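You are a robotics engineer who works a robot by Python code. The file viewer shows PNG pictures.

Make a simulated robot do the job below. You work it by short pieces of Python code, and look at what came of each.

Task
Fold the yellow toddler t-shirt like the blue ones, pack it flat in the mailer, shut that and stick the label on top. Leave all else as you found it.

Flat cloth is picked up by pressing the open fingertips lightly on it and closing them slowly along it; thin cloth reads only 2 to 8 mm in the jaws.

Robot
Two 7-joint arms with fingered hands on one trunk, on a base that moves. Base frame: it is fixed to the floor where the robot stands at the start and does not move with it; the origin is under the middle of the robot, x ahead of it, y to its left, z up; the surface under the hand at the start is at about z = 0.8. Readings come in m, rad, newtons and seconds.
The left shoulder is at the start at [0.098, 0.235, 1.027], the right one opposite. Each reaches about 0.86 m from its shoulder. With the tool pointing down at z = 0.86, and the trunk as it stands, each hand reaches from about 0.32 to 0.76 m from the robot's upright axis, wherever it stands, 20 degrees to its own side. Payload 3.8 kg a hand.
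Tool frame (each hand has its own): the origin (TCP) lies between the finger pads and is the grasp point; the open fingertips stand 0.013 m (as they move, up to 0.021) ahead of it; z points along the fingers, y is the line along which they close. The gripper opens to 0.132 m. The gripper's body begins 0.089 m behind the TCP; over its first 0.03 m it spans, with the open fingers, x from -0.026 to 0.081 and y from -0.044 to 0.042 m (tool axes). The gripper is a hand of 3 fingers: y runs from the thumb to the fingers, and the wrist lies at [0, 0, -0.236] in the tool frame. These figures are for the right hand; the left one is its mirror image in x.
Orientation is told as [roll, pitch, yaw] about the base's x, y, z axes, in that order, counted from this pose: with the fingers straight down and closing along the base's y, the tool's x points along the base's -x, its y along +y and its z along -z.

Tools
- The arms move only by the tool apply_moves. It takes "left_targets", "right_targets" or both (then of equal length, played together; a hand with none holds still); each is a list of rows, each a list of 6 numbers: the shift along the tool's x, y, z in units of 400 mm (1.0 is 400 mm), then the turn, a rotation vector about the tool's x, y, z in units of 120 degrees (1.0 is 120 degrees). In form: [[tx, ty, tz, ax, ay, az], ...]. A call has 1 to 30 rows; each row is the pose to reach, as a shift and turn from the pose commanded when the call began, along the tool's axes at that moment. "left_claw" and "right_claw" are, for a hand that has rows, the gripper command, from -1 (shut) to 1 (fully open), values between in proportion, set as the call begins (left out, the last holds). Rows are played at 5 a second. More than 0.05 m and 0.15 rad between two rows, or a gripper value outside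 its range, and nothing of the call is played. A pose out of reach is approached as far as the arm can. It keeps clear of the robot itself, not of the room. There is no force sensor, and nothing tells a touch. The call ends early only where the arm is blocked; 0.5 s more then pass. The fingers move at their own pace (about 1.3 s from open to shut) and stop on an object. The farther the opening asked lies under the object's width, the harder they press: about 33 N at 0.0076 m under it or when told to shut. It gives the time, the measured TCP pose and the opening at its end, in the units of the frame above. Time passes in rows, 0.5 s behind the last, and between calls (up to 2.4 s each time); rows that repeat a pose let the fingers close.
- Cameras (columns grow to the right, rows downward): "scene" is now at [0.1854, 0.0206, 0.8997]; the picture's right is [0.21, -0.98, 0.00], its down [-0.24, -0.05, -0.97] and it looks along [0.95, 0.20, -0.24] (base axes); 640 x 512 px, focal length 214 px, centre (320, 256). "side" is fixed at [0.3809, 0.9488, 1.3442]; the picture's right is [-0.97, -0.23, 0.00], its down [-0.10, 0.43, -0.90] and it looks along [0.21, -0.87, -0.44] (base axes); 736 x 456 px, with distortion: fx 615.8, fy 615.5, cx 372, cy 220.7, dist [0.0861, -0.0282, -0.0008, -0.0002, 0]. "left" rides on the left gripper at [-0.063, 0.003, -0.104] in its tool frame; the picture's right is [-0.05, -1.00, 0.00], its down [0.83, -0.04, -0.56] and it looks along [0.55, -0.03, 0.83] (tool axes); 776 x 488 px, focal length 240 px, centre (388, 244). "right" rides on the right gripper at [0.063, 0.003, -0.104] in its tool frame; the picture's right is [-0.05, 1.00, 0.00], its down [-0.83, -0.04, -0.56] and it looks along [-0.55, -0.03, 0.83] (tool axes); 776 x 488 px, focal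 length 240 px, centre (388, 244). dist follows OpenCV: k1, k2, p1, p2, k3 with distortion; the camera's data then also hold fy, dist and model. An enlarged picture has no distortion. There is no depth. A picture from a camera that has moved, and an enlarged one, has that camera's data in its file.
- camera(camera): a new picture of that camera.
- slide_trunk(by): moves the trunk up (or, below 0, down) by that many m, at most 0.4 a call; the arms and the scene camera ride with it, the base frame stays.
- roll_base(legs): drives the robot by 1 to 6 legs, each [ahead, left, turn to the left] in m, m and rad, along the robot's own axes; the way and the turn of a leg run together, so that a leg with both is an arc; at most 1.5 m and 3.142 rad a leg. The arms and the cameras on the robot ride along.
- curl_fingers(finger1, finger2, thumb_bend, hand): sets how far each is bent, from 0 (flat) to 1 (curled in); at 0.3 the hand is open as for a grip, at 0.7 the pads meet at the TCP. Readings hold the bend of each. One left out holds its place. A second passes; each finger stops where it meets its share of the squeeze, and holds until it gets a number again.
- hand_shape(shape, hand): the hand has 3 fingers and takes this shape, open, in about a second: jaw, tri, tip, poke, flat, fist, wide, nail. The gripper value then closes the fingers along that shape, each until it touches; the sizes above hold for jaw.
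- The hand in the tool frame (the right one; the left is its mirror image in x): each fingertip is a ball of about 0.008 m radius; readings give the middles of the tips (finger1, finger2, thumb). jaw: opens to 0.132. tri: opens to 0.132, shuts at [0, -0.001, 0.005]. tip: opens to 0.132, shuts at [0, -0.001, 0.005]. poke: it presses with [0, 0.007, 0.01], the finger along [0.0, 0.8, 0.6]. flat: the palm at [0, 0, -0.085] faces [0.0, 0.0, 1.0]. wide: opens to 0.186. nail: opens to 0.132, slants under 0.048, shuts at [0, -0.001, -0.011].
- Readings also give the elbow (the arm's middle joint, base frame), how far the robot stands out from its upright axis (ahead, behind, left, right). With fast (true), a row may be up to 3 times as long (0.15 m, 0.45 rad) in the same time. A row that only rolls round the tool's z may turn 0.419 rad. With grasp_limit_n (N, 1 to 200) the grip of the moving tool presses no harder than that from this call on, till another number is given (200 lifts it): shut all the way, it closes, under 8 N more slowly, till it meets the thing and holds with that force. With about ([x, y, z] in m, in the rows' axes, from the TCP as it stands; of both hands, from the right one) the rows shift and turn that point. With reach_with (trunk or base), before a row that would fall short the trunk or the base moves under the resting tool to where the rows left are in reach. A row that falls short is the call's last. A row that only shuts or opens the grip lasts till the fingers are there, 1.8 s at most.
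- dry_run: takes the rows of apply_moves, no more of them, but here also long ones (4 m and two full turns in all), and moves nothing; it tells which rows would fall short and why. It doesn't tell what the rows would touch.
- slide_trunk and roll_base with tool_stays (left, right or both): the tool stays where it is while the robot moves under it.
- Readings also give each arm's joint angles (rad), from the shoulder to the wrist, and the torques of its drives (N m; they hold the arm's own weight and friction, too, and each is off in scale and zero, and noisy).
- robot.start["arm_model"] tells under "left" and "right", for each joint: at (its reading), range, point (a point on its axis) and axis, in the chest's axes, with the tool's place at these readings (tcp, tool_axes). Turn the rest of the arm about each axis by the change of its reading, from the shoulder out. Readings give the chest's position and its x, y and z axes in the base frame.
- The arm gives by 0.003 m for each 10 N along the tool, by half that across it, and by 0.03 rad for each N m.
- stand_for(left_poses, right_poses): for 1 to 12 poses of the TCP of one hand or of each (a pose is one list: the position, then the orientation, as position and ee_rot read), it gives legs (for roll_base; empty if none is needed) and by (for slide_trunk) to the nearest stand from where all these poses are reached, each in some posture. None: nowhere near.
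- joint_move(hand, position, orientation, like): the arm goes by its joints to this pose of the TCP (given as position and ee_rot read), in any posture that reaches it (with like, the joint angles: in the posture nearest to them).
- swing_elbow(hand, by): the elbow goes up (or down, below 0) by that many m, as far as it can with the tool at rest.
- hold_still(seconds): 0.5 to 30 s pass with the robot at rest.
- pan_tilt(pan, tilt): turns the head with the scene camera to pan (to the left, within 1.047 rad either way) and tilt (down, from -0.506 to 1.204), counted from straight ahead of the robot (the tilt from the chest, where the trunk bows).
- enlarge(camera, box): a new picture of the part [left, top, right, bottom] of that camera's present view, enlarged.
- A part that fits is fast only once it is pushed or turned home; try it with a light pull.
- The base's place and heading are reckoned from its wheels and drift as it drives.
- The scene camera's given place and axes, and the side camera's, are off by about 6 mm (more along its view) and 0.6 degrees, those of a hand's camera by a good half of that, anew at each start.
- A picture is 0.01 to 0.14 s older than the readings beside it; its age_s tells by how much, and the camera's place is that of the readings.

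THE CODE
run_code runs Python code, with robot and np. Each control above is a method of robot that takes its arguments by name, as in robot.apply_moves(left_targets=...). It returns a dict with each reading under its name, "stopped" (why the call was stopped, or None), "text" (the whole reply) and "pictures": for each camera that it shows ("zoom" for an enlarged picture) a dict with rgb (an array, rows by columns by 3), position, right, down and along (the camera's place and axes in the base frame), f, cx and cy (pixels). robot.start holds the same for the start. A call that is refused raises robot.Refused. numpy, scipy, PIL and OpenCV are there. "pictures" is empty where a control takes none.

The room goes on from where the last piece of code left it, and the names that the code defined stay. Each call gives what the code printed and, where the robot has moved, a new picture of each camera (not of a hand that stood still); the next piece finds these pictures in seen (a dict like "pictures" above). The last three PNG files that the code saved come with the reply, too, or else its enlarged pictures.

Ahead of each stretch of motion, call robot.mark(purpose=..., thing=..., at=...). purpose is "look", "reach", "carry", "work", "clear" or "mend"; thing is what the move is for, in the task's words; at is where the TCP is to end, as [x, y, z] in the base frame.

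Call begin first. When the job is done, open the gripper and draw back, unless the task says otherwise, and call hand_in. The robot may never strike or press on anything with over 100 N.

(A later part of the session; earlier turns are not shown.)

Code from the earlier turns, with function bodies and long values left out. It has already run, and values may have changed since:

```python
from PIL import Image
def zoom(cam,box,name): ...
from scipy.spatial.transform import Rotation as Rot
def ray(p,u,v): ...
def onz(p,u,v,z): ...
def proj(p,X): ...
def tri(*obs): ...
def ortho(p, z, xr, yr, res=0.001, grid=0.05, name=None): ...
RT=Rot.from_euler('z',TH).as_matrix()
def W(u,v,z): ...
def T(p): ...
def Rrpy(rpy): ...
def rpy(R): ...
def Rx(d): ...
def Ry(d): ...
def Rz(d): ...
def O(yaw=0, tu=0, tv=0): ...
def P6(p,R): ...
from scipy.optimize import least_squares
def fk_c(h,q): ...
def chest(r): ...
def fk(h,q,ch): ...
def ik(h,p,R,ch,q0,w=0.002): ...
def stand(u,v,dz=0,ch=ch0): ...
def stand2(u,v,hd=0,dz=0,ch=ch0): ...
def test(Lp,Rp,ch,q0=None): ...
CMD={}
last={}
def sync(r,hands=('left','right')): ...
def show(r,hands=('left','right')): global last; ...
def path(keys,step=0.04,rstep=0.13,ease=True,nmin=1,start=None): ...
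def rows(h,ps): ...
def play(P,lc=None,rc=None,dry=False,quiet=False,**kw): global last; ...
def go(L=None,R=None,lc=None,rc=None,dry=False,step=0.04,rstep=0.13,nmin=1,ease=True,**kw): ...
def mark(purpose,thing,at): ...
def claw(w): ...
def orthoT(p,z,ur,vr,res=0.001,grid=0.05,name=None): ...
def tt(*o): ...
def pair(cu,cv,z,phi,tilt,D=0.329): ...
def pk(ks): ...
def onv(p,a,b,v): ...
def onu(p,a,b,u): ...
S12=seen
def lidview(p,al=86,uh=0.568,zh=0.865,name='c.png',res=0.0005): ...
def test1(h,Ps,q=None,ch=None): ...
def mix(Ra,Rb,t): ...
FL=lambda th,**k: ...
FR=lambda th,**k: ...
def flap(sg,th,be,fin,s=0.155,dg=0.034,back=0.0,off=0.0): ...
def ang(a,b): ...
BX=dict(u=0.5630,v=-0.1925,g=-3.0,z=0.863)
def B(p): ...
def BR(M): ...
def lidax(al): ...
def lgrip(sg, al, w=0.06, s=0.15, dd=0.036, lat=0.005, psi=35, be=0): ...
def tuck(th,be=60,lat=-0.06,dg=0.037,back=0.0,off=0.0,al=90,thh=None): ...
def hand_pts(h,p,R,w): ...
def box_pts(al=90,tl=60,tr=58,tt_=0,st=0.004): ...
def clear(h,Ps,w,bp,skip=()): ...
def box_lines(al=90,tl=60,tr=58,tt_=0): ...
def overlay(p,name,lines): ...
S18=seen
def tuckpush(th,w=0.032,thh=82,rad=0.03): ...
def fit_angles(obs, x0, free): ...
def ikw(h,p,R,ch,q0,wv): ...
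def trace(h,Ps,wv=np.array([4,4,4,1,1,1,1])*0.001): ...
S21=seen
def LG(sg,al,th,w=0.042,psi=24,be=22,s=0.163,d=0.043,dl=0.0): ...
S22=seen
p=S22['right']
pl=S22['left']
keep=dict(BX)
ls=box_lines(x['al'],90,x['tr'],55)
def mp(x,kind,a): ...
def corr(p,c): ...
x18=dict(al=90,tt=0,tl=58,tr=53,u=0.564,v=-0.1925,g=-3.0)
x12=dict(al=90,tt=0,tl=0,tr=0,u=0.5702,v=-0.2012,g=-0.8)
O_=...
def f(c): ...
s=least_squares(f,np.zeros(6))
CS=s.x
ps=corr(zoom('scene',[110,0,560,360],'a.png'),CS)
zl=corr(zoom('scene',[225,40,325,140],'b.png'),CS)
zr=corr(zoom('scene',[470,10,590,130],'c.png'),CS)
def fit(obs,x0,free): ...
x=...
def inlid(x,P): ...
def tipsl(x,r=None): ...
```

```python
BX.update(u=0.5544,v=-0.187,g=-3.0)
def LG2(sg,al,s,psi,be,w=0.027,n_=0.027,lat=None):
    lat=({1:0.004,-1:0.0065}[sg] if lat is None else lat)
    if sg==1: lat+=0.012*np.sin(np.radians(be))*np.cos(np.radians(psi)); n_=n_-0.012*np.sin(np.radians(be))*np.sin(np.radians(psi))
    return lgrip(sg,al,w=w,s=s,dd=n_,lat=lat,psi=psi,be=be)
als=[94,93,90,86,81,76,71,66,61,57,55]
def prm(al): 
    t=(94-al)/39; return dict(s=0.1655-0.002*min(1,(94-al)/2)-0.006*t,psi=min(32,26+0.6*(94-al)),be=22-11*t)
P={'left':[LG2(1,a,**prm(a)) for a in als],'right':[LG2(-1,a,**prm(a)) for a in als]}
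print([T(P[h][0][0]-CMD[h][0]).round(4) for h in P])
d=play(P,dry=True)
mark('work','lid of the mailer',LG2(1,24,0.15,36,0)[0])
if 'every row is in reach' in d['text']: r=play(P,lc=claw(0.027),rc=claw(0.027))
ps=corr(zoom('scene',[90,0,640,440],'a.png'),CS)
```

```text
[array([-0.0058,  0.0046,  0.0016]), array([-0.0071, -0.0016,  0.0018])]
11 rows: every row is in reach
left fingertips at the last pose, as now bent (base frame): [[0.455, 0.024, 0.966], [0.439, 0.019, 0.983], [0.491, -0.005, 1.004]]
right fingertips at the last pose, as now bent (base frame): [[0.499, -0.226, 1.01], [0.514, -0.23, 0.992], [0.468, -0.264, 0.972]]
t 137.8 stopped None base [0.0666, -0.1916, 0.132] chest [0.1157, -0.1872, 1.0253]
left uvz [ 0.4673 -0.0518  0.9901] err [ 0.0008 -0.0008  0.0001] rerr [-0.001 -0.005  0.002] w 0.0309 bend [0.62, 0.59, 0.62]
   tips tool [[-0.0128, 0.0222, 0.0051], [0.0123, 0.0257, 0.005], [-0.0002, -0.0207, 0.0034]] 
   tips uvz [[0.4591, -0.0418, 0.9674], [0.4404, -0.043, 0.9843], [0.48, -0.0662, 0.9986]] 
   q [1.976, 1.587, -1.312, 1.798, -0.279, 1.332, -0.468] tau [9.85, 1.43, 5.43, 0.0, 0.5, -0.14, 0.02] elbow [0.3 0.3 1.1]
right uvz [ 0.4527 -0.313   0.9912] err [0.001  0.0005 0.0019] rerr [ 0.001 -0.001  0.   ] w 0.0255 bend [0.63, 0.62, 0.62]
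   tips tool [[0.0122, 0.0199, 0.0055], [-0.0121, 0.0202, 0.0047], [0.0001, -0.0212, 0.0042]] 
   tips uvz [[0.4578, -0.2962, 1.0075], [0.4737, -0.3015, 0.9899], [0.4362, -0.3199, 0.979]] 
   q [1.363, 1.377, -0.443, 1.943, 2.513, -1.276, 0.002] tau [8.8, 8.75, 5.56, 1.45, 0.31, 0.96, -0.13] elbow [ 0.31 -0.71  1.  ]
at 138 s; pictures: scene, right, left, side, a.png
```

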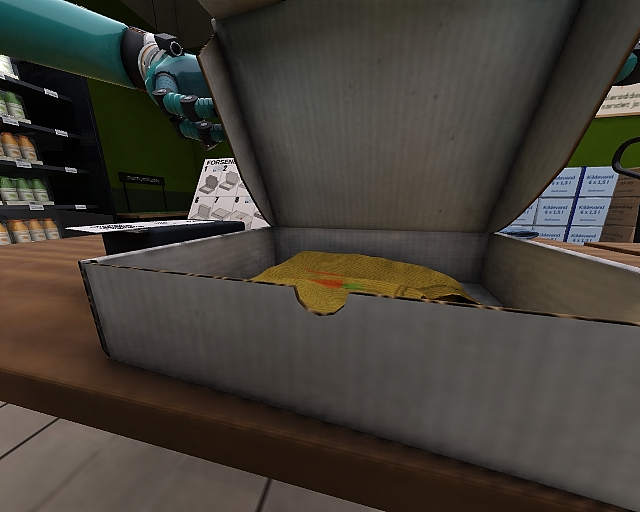

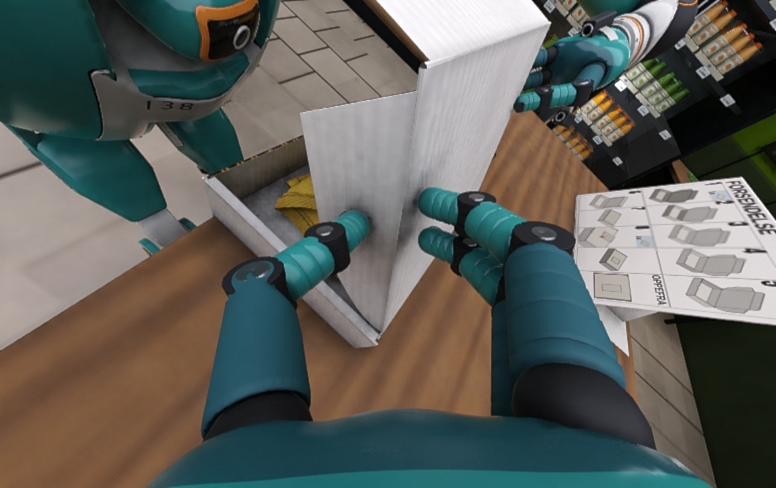

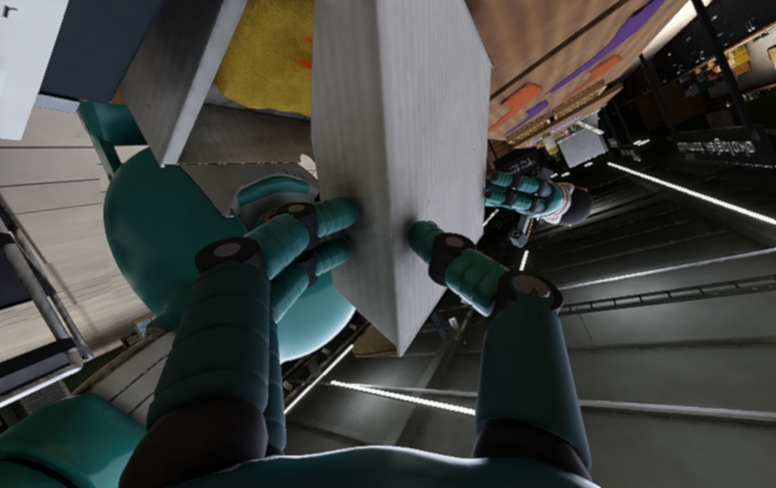

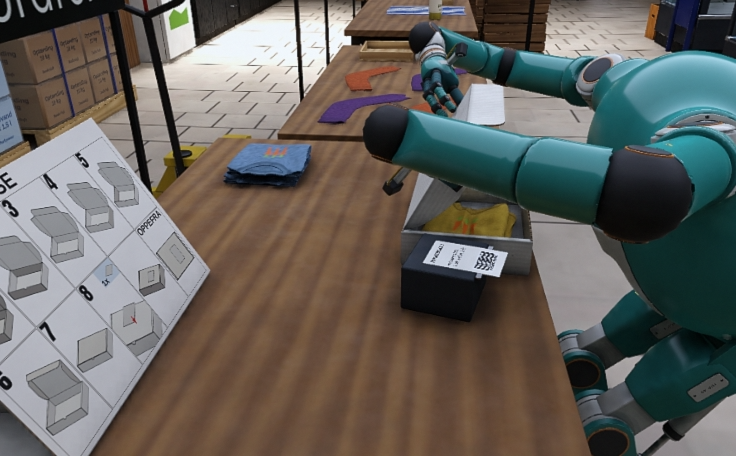

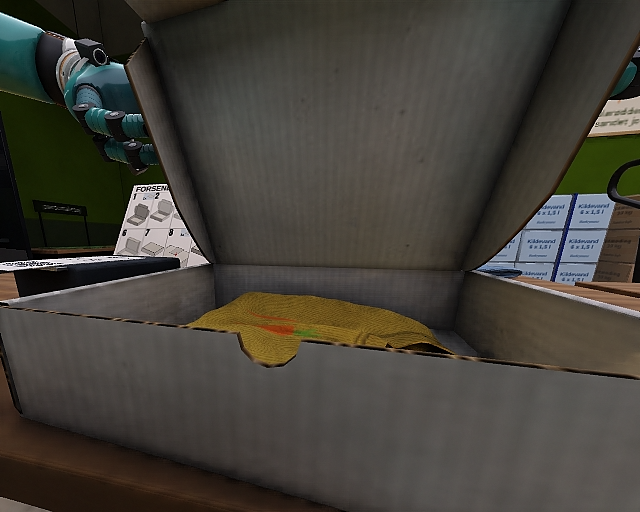

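```python
S23=seen; p=S23['right']; pl=S23['left']; sc=corr(S23['scene'],CS)
x=fit([(p,423,66,'lid',(0.211,-0.132)),(p,302,113,'flap',(-1,0.185,0.054)),(p,379,338,'box',(0.002,-0.138,0)),(p,203,177,'box',(-0.214,-0.143,0)),(p,549,25,'lid',(0.211,0.132)),(pl,400,356,'lid',(0.211,0.132)),(pl,168,164,'box',(-0.214,0.14,0)),(pl,492,67,'lid',(0,-0.132)),
 (sc,214,20,'lid',(0.21,0.132)),(sc,199,55,'flap',(1,0.184,0.054)),(sc,275,227,'lid',(0,0.134)),(sc,491,234,'lid',(0,-0.134)),(sc,78,261,'box',(-0.214,0.143,0)),(sc,107,359,'box',(-0.214,0.143,-0.063))],
 dict(al=62,tt=55,tl=90,tr=90,u=0.53,v=-0.19,g=-5),['al','u','v','g','tr','tl'])
tipsl(x)
print('front corners',T(mp(x,'box',(-0.214,0.143,0))).round(3),T(mp(x,'box',(-0.214,-0.143,0))).round(3))
def ov(x,pics):
    keep=dict(BX); BX.update(u=x['u'],v=x['v'],g=x['g']); ls=box_lines(x['al'],x['tl'],x['tr'],x['tt']); BX.update(keep)
    for q,nm in zip(pics,('a.png','b.png','c.png')): overlay(q,nm,ls)
ov(x,[p,pl,sc])
print('table edge',T(onz(p,0,349,0.8)).round(3),T(onz(p,205,222,0.8)).round(3))
```

```text
{'al': 63.0004, 'u': 0.528, 'v': -0.1823, 'g': -5.4151, 'tr': 87.2616, 'tl': 101.9925} res [0.0018 0.0006 0.002  0.0001 0.0003 0.0014 0.0045 0.0071 0.002  0.0018
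 0.0011 0.0017 0.0015 0.0029]
left [[0.1302, 0.0255, 0.0009], [0.1537, 0.0344, -0.002], [0.1475, -0.0091, -0.0214]]
right [[0.1556, -0.0129, -0.0125], [0.1325, -0.0194, -0.0088], [0.139, 0.0172, 0.0131]]
front corners [ 0.328 -0.02   0.863] [ 0.301 -0.304  0.863]
table edge [ 0.303 -0.47   0.8  ] [ 0.306 -0.318  0.8  ]
at 138 s; pictures: a.png, b.png, c.png
```

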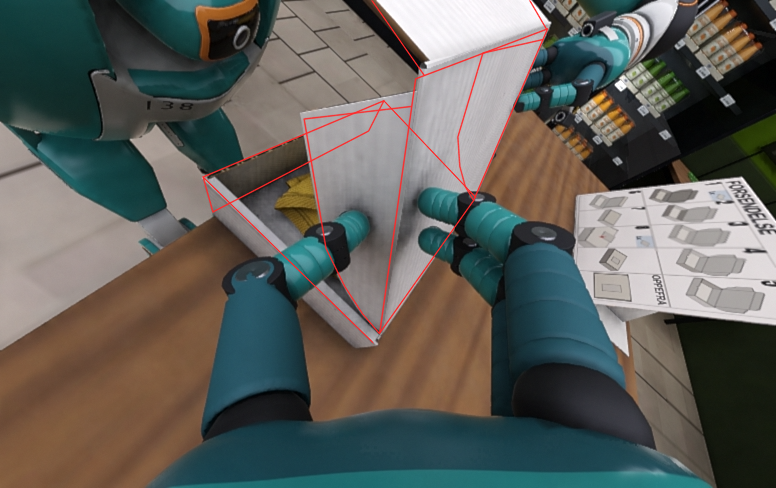

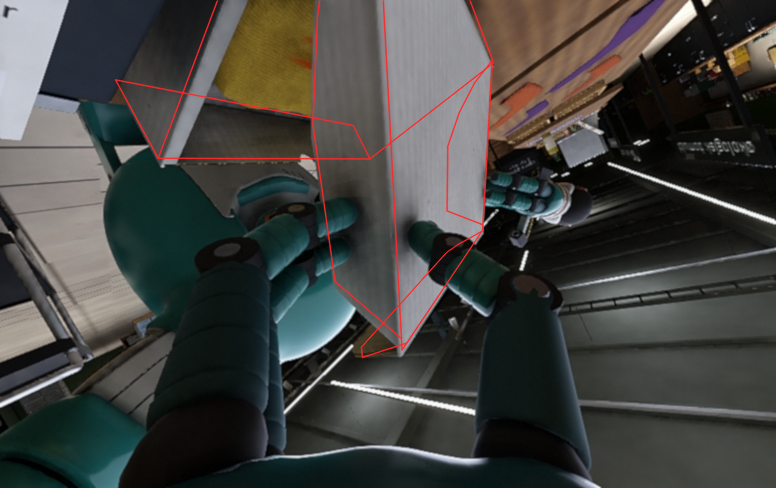

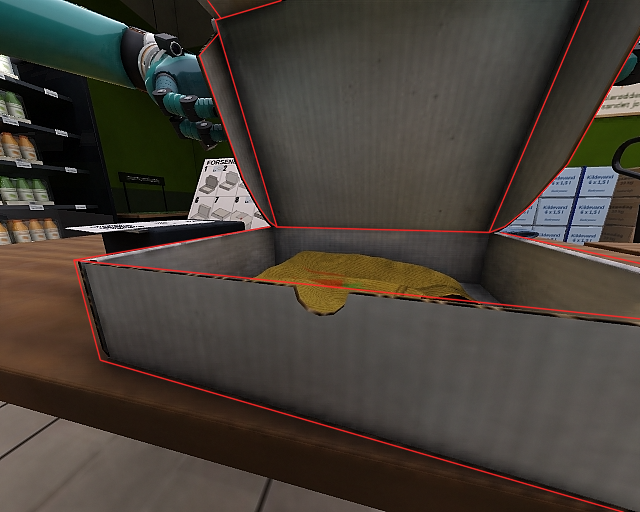

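```python
BX.update(u=0.528,v=-0.1856,g=-5.2)
als=[63,61.5,59,56,53,50,47,45]
def both(al,s,psi,be,nl=0.022,nr=0.032,ll=0.004,lr=0.005):
    cp=np.cos(np.radians(psi))
    return LG2(1,al,s,psi,be,w=0.021,n_=nl,lat=ll),LG2(-1,al,s,psi,be,w=0.033,n_=nr,lat=lr)
Q=[both(a,0.141-0.012*(63-a)/18,32,10-10*(63-a)/18) for a in als]
P={'left':[q[0] for q in Q],'right':[q[1] for q in Q]}
print([T(P[h][0][0]-CMD[h][0]).round(4) for h in P],[T(P[h][-1][0]-CMD[h][0]).round(4) for h in P])
d=play(P,dry=True)
if 'every row is in reach' in d['text']: r=play(P,lc=claw(0.021),rc=claw(0.033))
```

```text
[array([ 0.0071,  0.0035, -0.0017]), array([-0.0071,  0.0063, -0.0038])] [array([-0.02  ,  0.0043, -0.0383]), array([-0.0322,  0.0086, -0.0411])]
8 rows: every row is in reach
left fingertips at the last pose, as now bent (base frame): [[0.442, 0.021, 0.929], [0.423, 0.022, 0.944], [0.461, 0.001, 0.964]]
right fingertips at the last pose, as now bent (base frame): [[0.458, -0.23, 0.967], [0.475, -0.228, 0.95], [0.443, -0.253, 0.933]]
Traceback (most recent call last):
  File "code94", line 10, in <module>
    if 'every row is in reach' in d['text']: r=play(P,lc=claw(0.021),rc=claw(0.033))
                                               ~~~~^^^^^^^^^^^^^^^^^^^^^^^^^^^^^^^^^
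  File "code12", line 37, in play
    r=robot.apply_moves(**a,**kw)
Refused: row 1 steps farther than a row can; nothing moved
at 138 s; pictures: scene, side
```

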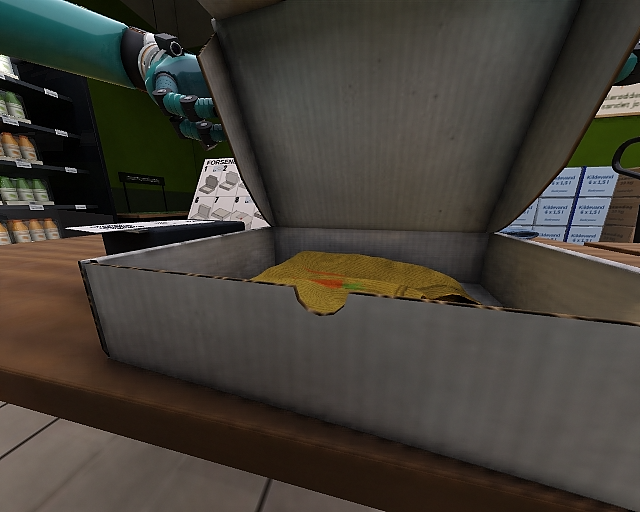

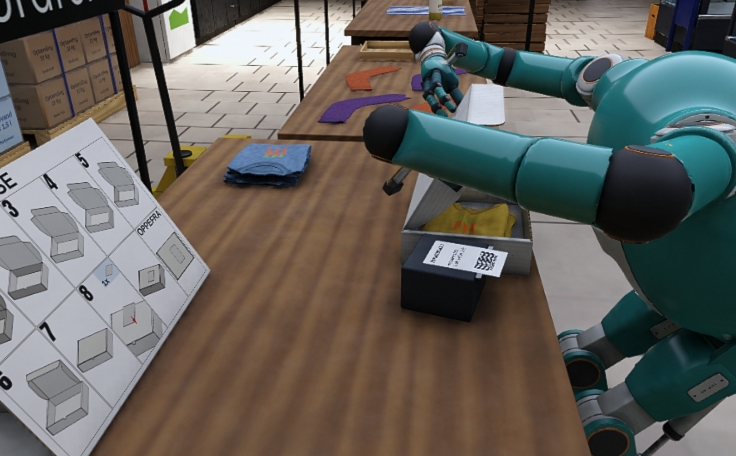

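```python
pics={c:robot.camera(camera=c)['pictures'][c] for c in ('scene','side','left','right')}
Image.fromarray(pics['side']['rgb']).save('a.png');Image.fromarray(pics['scene']['rgb']).save('b.png')
Image.fromarray(np.vstack([pics['left']['rgb'],pics['right']['rgb']])).save('c.png')
```

```text
at 138 s; pictures: a.png, b.png, c.png
```

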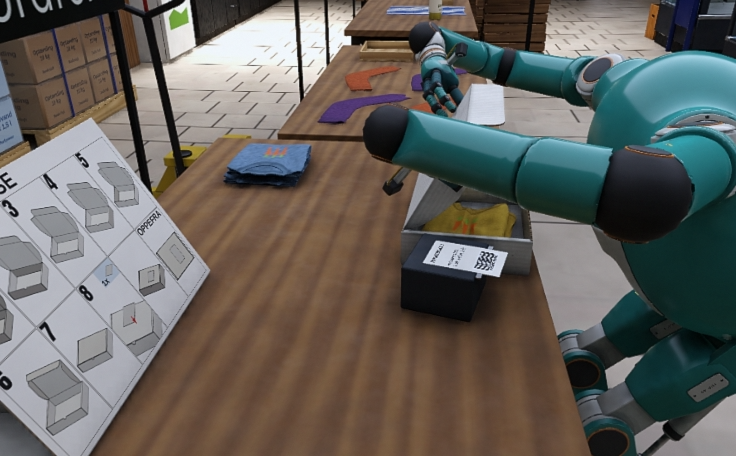

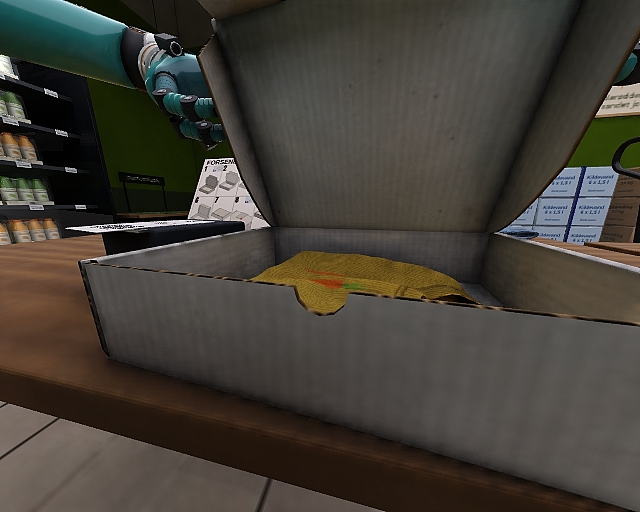

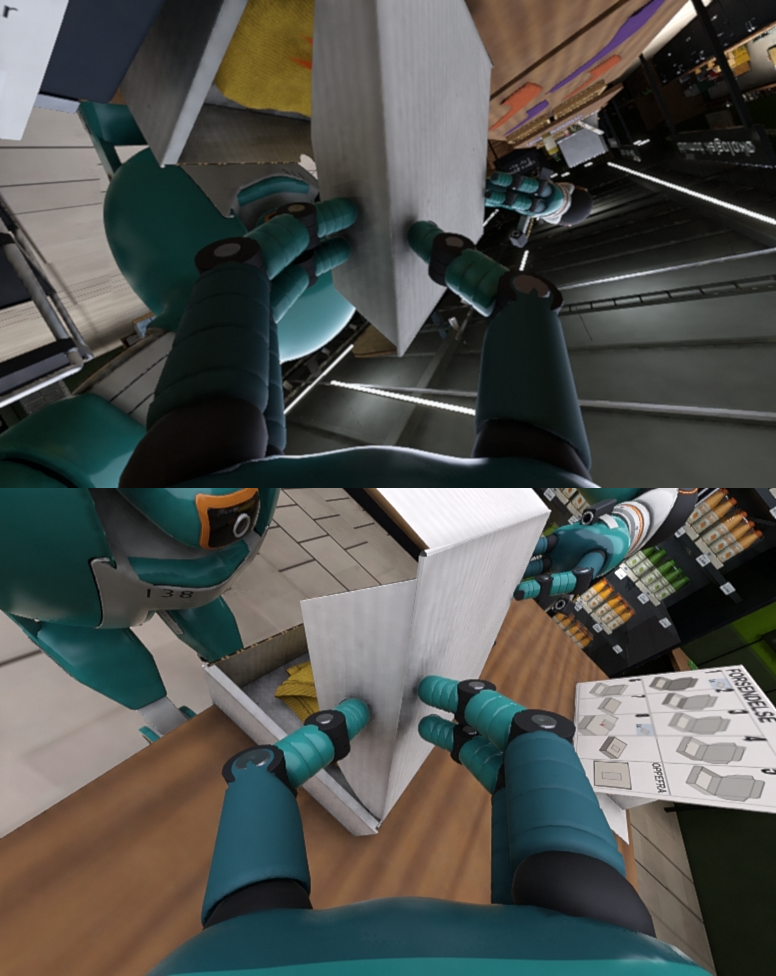

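```python
als=[63,61.5,59,56,53,50,47,45]
ss=np.linspace(0.141,0.129,8); bes=np.linspace(10,0,8)
Ps=[both(a,s,32,b) for a,s,b in zip(als,ss,bes)]
for i,h in enumerate(('left','right')):
    print(h,'now',T(CMD[h][0]).round(4))
    for k,P in enumerate(Ps):
        print(als[k],T(P[i][0]).round(4), round(Rot.from_matrix(P[i][1]@CMD[h][1].T).magnitude(),3))
x0=dict(u=0.528,v=-0.1856,g=-5.2,al=63,tl=102,tr=87,tt=58)
tipsl(x0)
print(last['left_joint angles'],last['right_joint angles'])
```

```text
left now [ 0.4665 -0.051   0.99  ]
63 [ 0.4736 -0.0475  0.9882] 0.156
61.5 [ 0.4711 -0.0475  0.9848] 0.151
59 [ 0.4666 -0.0473  0.98  ] 0.135
56 [ 0.4615 -0.0471  0.9743] 0.124
53 [ 0.4568 -0.0469  0.9685] 0.129
50 [ 0.4524 -0.0467  0.9625] 0.148
47 [ 0.4485 -0.0466  0.9563] 0.176
45 [ 0.4464 -0.0467  0.9516] 0.203
right now [ 0.4517 -0.3136  0.9893]
63 [ 0.4446 -0.3072  0.9855] 0.153
61.5 [ 0.4423 -0.307   0.982 ] 0.141
59 [ 0.4381 -0.3067  0.977 ] 0.116
56 [ 0.4333 -0.3063  0.9712] 0.093
53 [ 0.4289 -0.3059  0.9653] 0.087
50 [ 0.4249 -0.3055  0.9591] 0.102
47 [ 0.4212 -0.3052  0.9528] 0.131
45 [ 0.4195 -0.305   0.9482] 0.159
left [[0.1301, 0.0253, 0.0045], [0.1536, 0.0342, 0.0016], [0.1474, -0.0093, -0.018]]
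right [[0.1559, -0.0122, -0.016], [0.1328, -0.0188, -0.0122], [0.1394, 0.0179, 0.0096]]
[1.976, 1.587, -1.312, 1.798, -0.279, 1.332, -0.468] [1.363, 1.377, -0.443, 1.943, 2.513, -1.276, 0.002]
at 138 s; pictures: none, as the robot has not moved
```

```python
K=[both(a,s,32,b) for a,s,b in ((59,0.138,8),(52,0.133,4),(45,0.128,0))]
P=path({'left':[k[0] for k in K],'right':[k[1] for k in K]},step=0.007,rstep=0.06)
print(len(P['left']))
play(P,dry=True)
mark('work','mailer lid',P['right'][-1][0])
r=play(P,lc=claw(0.021),rc=claw(0.033))
x1=dict(x0,al=45,tl=98,tr=95); tipsl(x1)
ov(x1,[corr(r['pictures']['scene'],CS),r['pictures']['left'],r['pictures']['right']])
```

```text
9
9 rows: every row is in reach
left fingertips at the last pose, as now bent (base frame): [[0.443, 0.021, 0.929], [0.424, 0.022, 0.943], [0.461, 0.001, 0.963]]
right fingertips at the last pose, as now bent (base frame): [[0.459, -0.23, 0.966], [0.476, -0.228, 0.95], [0.443, -0.253, 0.933]]
t 140.1 stopped None base [0.0666, -0.1916, 0.132] chest [0.1156, -0.1871, 1.0253]
left uvz [ 0.4468 -0.0482  0.953 ] err [-0.0004 -0.0014  0.0021] rerr [-0.003  0.001 -0.001] w 0.0234 bend [0.63, 0.63, 0.64]
   tips tool [[-0.012, 0.0192, 0.005], [0.012, 0.0198, 0.0038], [-0.0001, -0.0162, 0.0035]] 
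   tips uvz [[0.4424, -0.0419, 0.9311], [0.4258, -0.039, 0.9482], [0.4542, -0.0604, 0.9614]] 
   q [1.869, 1.564, -1.347, 1.803, -0.223, 1.368, -0.771] tau [11.3, 2.91, 6.19, 0.0, 0.72, -0.5, -0.05] elbow [0.3  0.3  1.08]
right uvz [ 0.421  -0.3043  0.9466] err [ 0.0008  0.0008 -0.0008] rerr [-0.001 -0.001  0.003] w 0.0327 bend [0.61, 0.62, 0.6]
   tips tool [[0.0116, 0.022, 0.0051], [-0.0122, 0.0221, 0.0047], [-0.0006, -0.0242, 0.0042]] 
   tips uvz [[0.4255, -0.2886, 0.9661], [0.4424, -0.2904, 0.9495], [0.4046, -0.3121, 0.9301]] 
   q [1.129, 1.353, -0.36, 2.061, 2.51, -1.178, -0.216] tau [7.6, 9.49, 5.08, 1.96, 0.12, 0.87, -0.13] elbow [ 0.29 -0.72  0.96]
left [[0.1176, 0.0213, 0.0029], [0.1416, 0.0212, 0.0043], [0.1296, -0.0096, -0.0145]]
right [[0.1385, -0.0073, -0.0206], [0.1147, -0.0076, -0.0204], [0.1262, 0.0314, 0.0047]]
Traceback (most recent call last):
  File "code98", line 8, in <module>
    ov(x1,[corr(r['pictures']['scene'],CS),r['pictures']['left'],r['pictures']['right']])
                ~~~~~~~~~~~~~^^^^^^^^^
KeyError: 'scene'
at 140 s; pictures: scene, right, left, side
```

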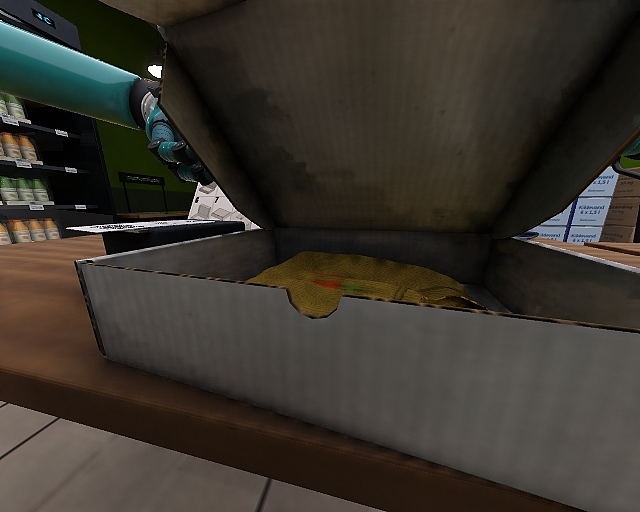

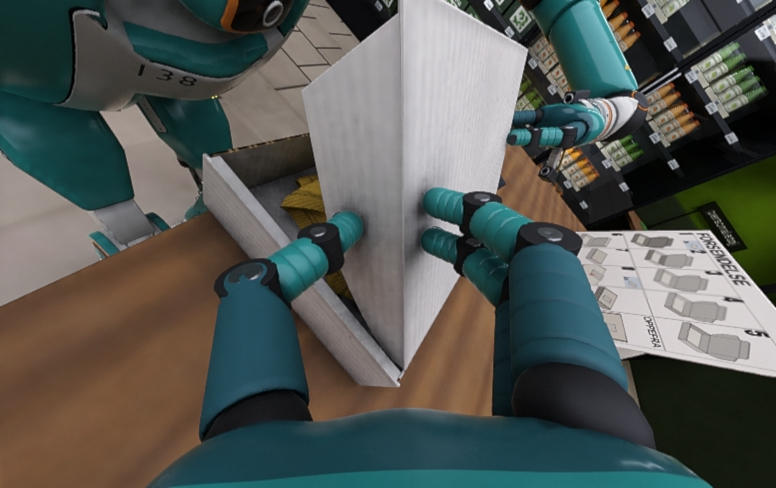

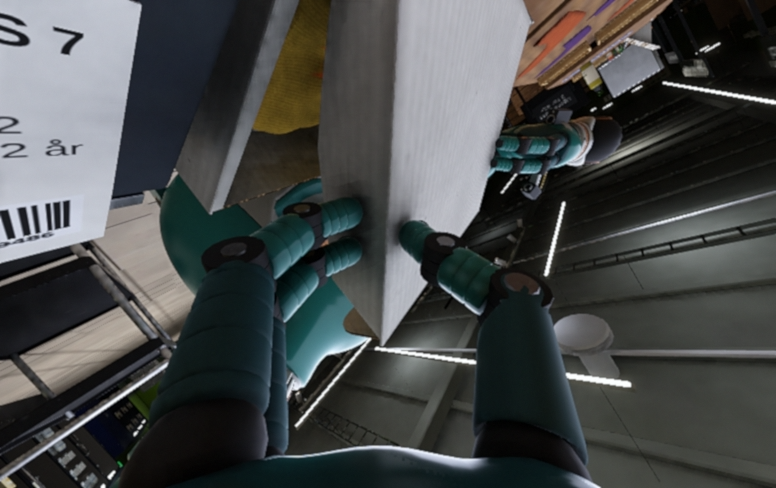

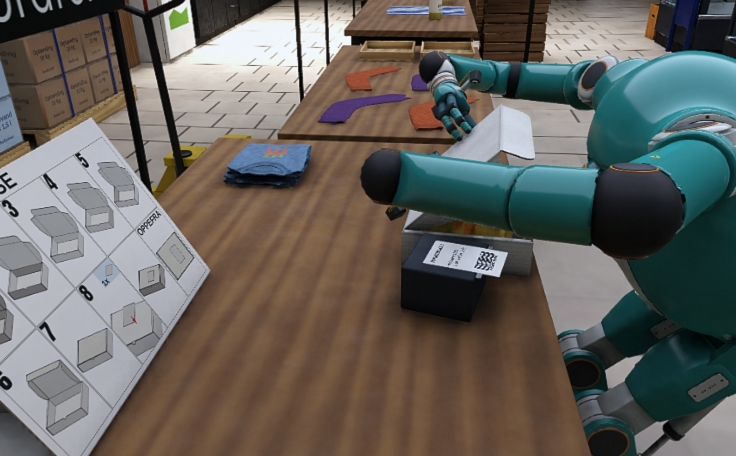

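```python
ov(x1,[corr(seen['scene'],CS),seen['left'],seen['right']])
p1=zoom('scene',[150,120,330,290],'b.png'); p2=zoom('scene',[460,120,640,290],'d.png')
Image.fromarray(np.hstack([p1['rgb'],p2['rgb']])).save('b.png')
```

```text
at 140 s; pictures: c.png, d.png, b.png
```

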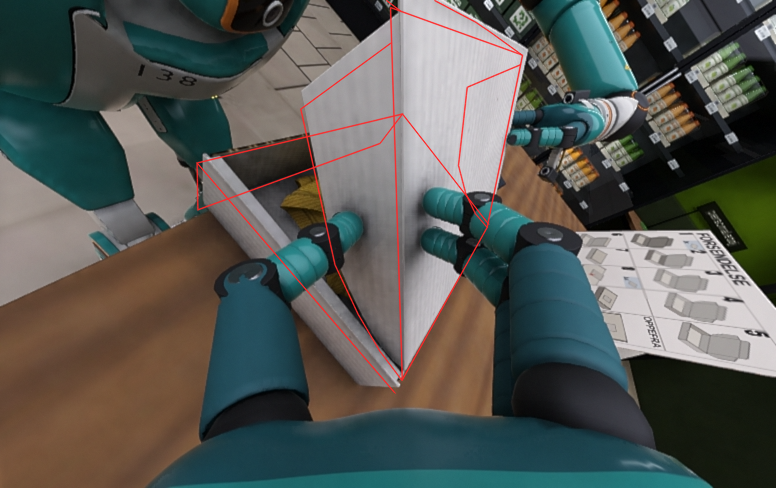

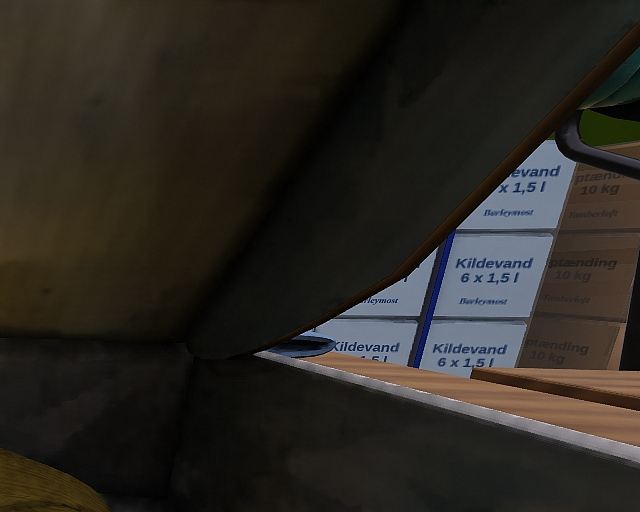

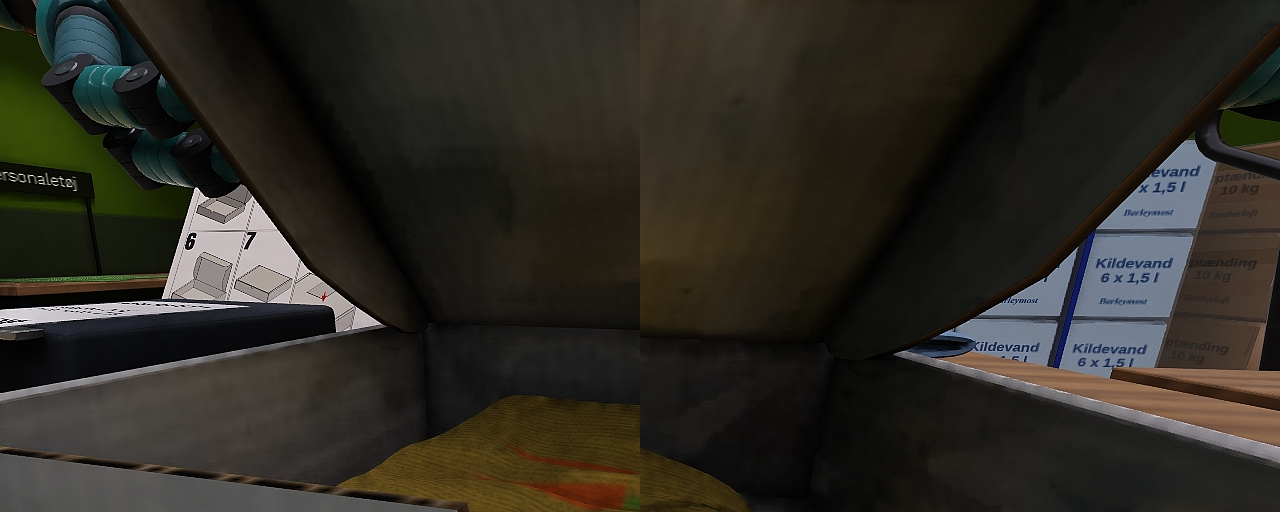

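```python
BX.update(u=0.528,v=-0.185,g=-5.0)
for al,s,psi in ((38,0.128,34),(31,0.129,37),(24,0.131,40),(22,0.133,42)):
    L_,R_=both(al,s,psi,0)
    bp=box_pts(al,98,95,58)
    P_,N_=bp; keep=[i for i,n in enumerate(N_) if n in('wall','disp')]
    bp2=(P_[keep],[N_[i] for i in keep])
    print(al,T(L_[0]).round(3),T(R_[0]).round(3))
    clear('left',[L_],0.021,bp2); clear('right',[R_],0.033,bp2)
K=[both(a,s,p,0) for a,s,p in ((38,0.128,34),(31,0.129,37),(24,0.131,40))]
P=path({'left':[k[0] for k in K],'right':[k[1] for k in K]},step=0.007,rstep=0.06)
play(P,dry=True)
```

```text
38 [ 0.437 -0.046  0.939] [ 0.411 -0.303  0.935]
left 0.026 f11-disp
right 0.042 th0-wall
31 [ 0.427 -0.046  0.926] [ 0.402 -0.301  0.921]
left 0.015 f11-disp
right 0.028 th0-wall
24 [ 0.418 -0.046  0.912] [ 0.394 -0.299  0.907]
left 0.003 f11-disp
right 0.014 th0-wall
22 [ 0.414 -0.047  0.908] [ 0.39  -0.298  0.903]
left 0.001 f11-disp
right 0.010 th0-wall
8 rows: every row is in reach
left fingertips at the last pose, as now bent (base frame): [[0.424, 0.019, 0.892], [0.402, 0.019, 0.902], [0.426, -0.002, 0.923]]
right fingertips at the last pose, as now bent (base frame): [[0.424, -0.225, 0.924], [0.446, -0.224, 0.915], [0.422, -0.256, 0.887]]
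at 140 s; pictures: scene, side
```

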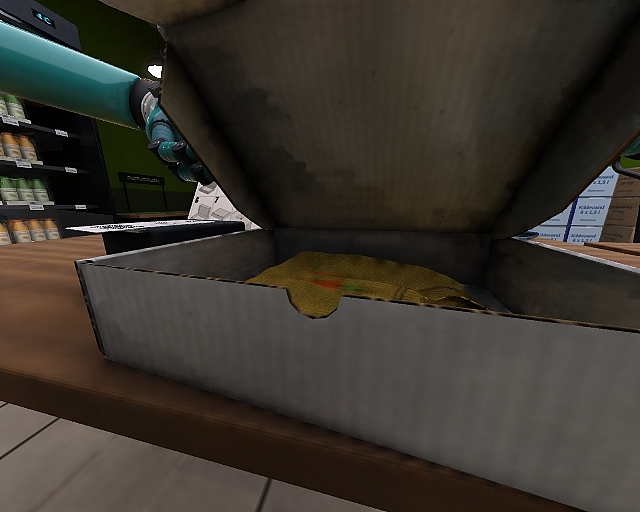

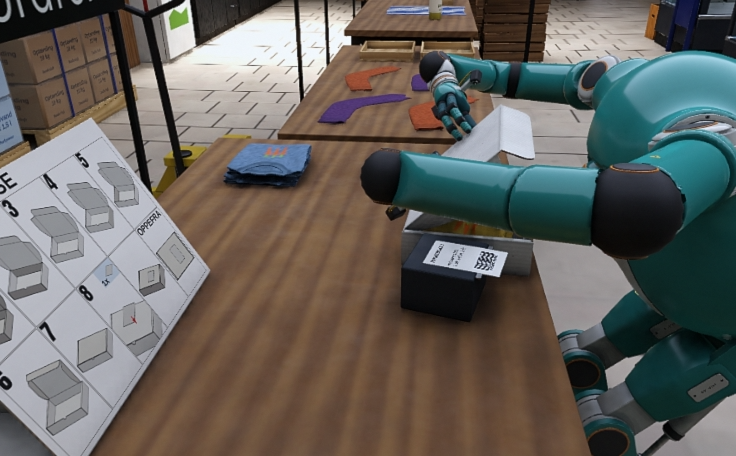

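```python
K=[both(a,s,p,0) for a,s,p in ((38,0.128,34),(32,0.130,37),(26.5,0.134,40))]
P=path({'left':[k[0] for k in K],'right':[k[1] for k in K]},step=0.007,rstep=0.06)
P_,N_=box_pts(26.5,98,95,58); keep=[i for i,n in enumerate(N_) if n in('wall','disp')]; bp2=(P_[keep],[N_[i] for i in keep])
clear('left',P['left'][-3:],0.021,bp2); clear('right',P['right'][-3:],0.033,bp2)
mark('work','mailer lid',P['right'][-1][0])
r=play(P)
x1=dict(x0,u=0.528,v=-0.185,g=-5,al=26.5,tl=95,tr=92); tipsl(x1)
```

```text
left 0.015 f11-disp | 0.011 f11-disp | 0.010 f11-disp
right 0.027 th0-wall | 0.023 th0-wall | 0.021 th0-wall
t 142.4 stopped None base [0.0665, -0.1916, 0.132] chest [0.1171, -0.1885, 1.0263]
left uvz [ 0.4172 -0.0453  0.9209] err [-0.0005  0.0011  0.0022] rerr [ 0.001  0.004 -0.   ] w 0.0204 bend [0.63, 0.63, 0.65]
   tips tool [[-0.0117, 0.02, 0.0055], [0.0118, 0.0204, 0.0053], [0.0002, -0.016, 0.0032]] 
   tips uvz [[0.4199, -0.0369, 0.8988], [0.399, -0.0346, 0.9092], [0.4205, -0.0584, 0.9301]] 
   q [1.862, 1.674, -1.306, 2.032, -0.447, 1.211, -0.895] tau [10.41, 1.99, 5.98, 0.01, 0.93, -0.39, 0.04] elbow [0.27 0.32 1.09]
right uvz [ 0.3935 -0.3002  0.9153] err [ 0.0004 -0.0009  0.0015] rerr [-0.004 -0.    -0.004] w 0.0315 bend [0.61, 0.62, 0.59]
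   tips tool [[0.0116, 0.022, 0.0051], [-0.0122, 0.0221, 0.0047], [0.0, -0.0275, 0.0037]] 
   tips uvz [[0.3908, -0.2817, 0.9325], [0.4122, -0.284, 0.9222], [0.3817, -0.3141, 0.8944]] 
   q [1.147, 1.426, -0.372, 2.251, 2.285, -1.115, -0.278] tau [7.45, 8.59, 4.82, 1.7, 0.35, 0.92, -0.04] elbow [ 0.28 -0.72  0.98]
left [[0.1239, 0.0218, 0.0056], [0.1474, 0.0218, 0.006], [0.1357, -0.0073, -0.0158]]
right [[0.1458, -0.005, -0.0242], [0.122, -0.0054, -0.0238], [0.1343, 0.0319, 0.0089]]
at 142 s; pictures: scene, right, left, side
```

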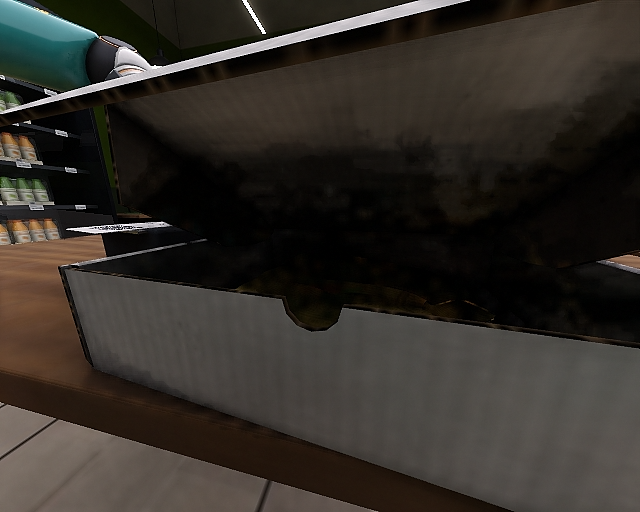

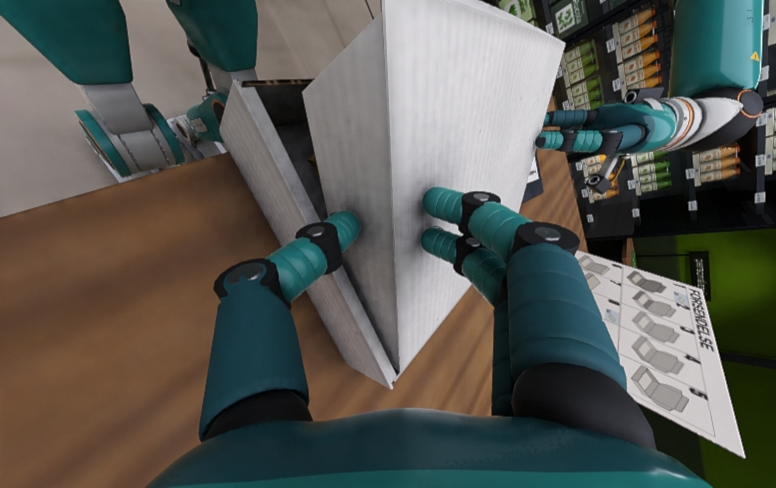

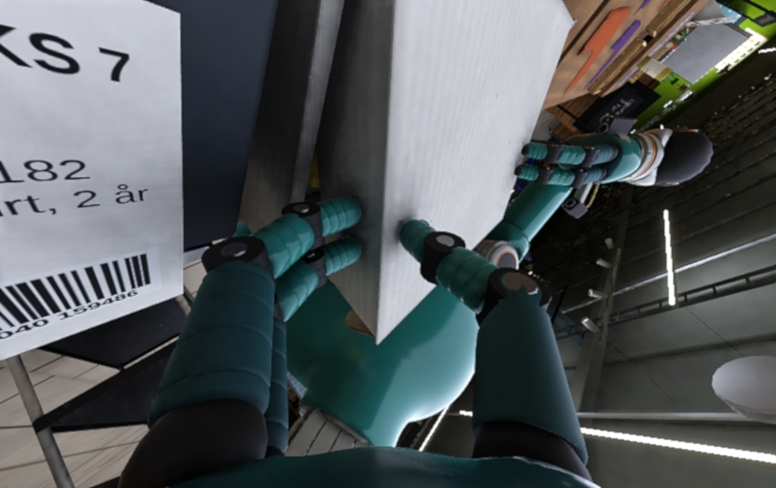

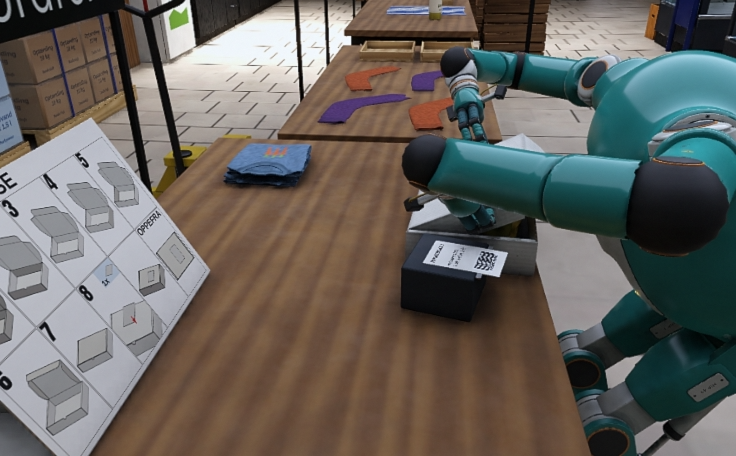

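```python
def gam(a,g=0.55): return (255*(a/255.)**g).astype(np.uint8)
pics=dict(seen)
p1=zoom('scene',[40,140,280,330],'d.png'); p2=zoom('scene',[400,160,640,350],'d.png')
p3=zoom('right',[200,30,460,400],'d.png'); p4=zoom('left',[200,0,460,370],'d.png')
Image.fromarray(gam(np.hstack([p1['rgb'],p2['rgb']]))).save('a.png')
print(p3['rgb'].shape,p4['rgb'].shape)
Image.fromarray(gam(np.hstack([p3['rgb'],p4['rgb']]),0.7)).save('b.png')
p5=zoom('side',[380,120,580,330],'c.png')
```

```text
(488, 776, 3) (488, 776, 3)
at 143 s; pictures: a.png, b.png, c.png
```

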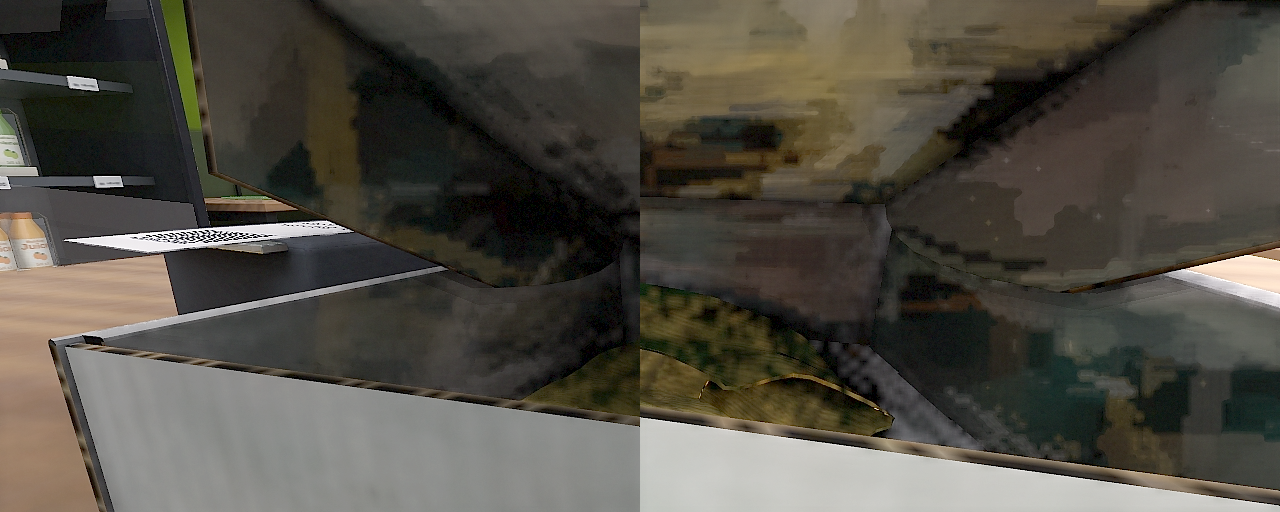

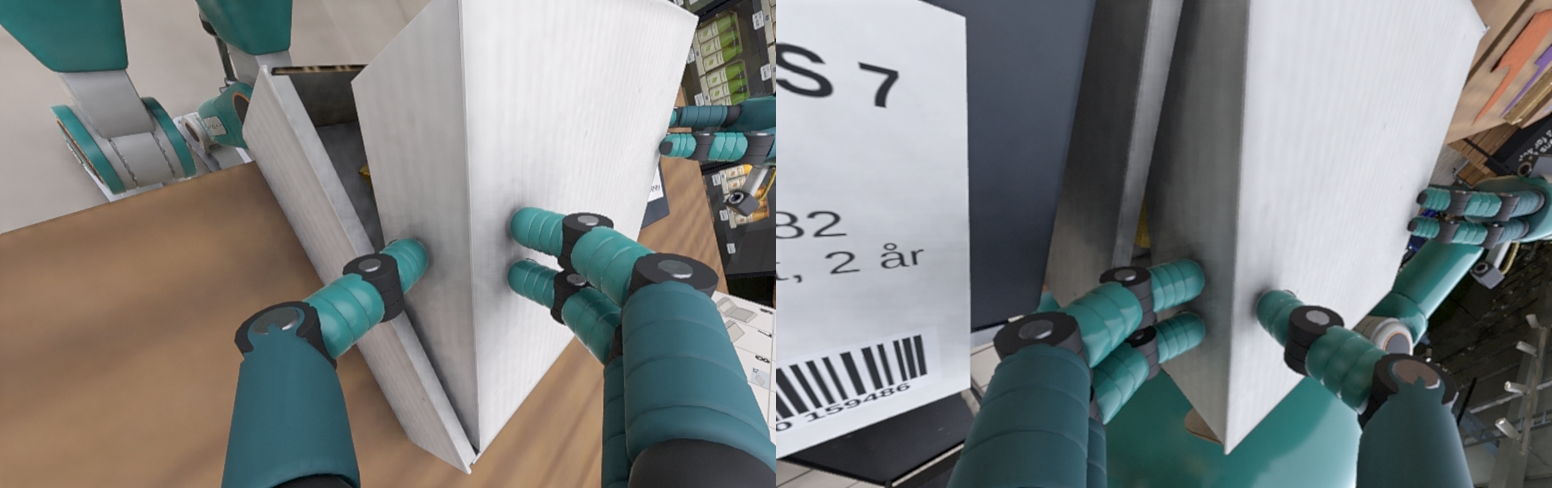

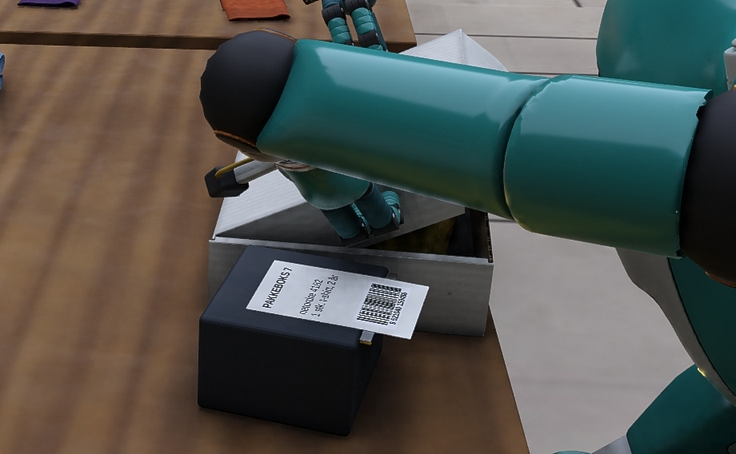

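```python
obs=[(corr(p1,CS),50,340,'box',(-0.214,0.143,0)),(p3,260,66,'box',(-0.214,-0.143,0)),(p3,470,473,'box',(0.002,-0.143,0)),
     (p4,451,455,'lid',(0.21,0.1325)),(p3,698,15,'lid',(0.21,0.1325)),(p3,476,455,'lid',(0.0,-0.1325)),
     (corr(p1,CS),211,173,'flap',(1,0.182,0.053)),(p3,352,80,'flap',(-1,0.182,0.053))]
x2=fit(obs,x1,['u','v','g','al','tl','tr'])
print('side', T(onz(p5,209,241,0.863)),T(onz(p5,493,262,0.863)))
for k in ((-0.214,0.143,0),(-0.214,-0.143,0),(0,0.143,0),(0,-0.143,0)): print(T(mp(x2,'box',k)).round(3))
tipsl(x2)
ov(x2,[corr(pics['scene'],CS),pics['left'],pics['right']])
```

```text
{'u': 0.518, 'v': -0.1824, 'g': -5.7088, 'al': 26.7866, 'tl': 93.1746, 'tr': 92.5974} res [0.0032 0.0007 0.0036 0.0013 0.0038 0.0014 0.0039 0.0036]
side [ 0.54273222 -0.04476294  0.863     ] [ 0.32560444 -0.03168575  0.863     ]
[ 0.319 -0.019  0.863]
[ 0.291 -0.303  0.863]
[ 0.532 -0.04   0.863]
[ 0.504 -0.325  0.863]
left [[0.1162, 0.0185, 0.0026], [0.1397, 0.0187, 0.0027], [0.1278, -0.0106, -0.0188]]
right [[0.1355, -0.0095, -0.021], [0.1117, -0.01, -0.0209], [0.1235, 0.0272, 0.0121]]
at 143 s; pictures: a.png, b.png, c.png
```

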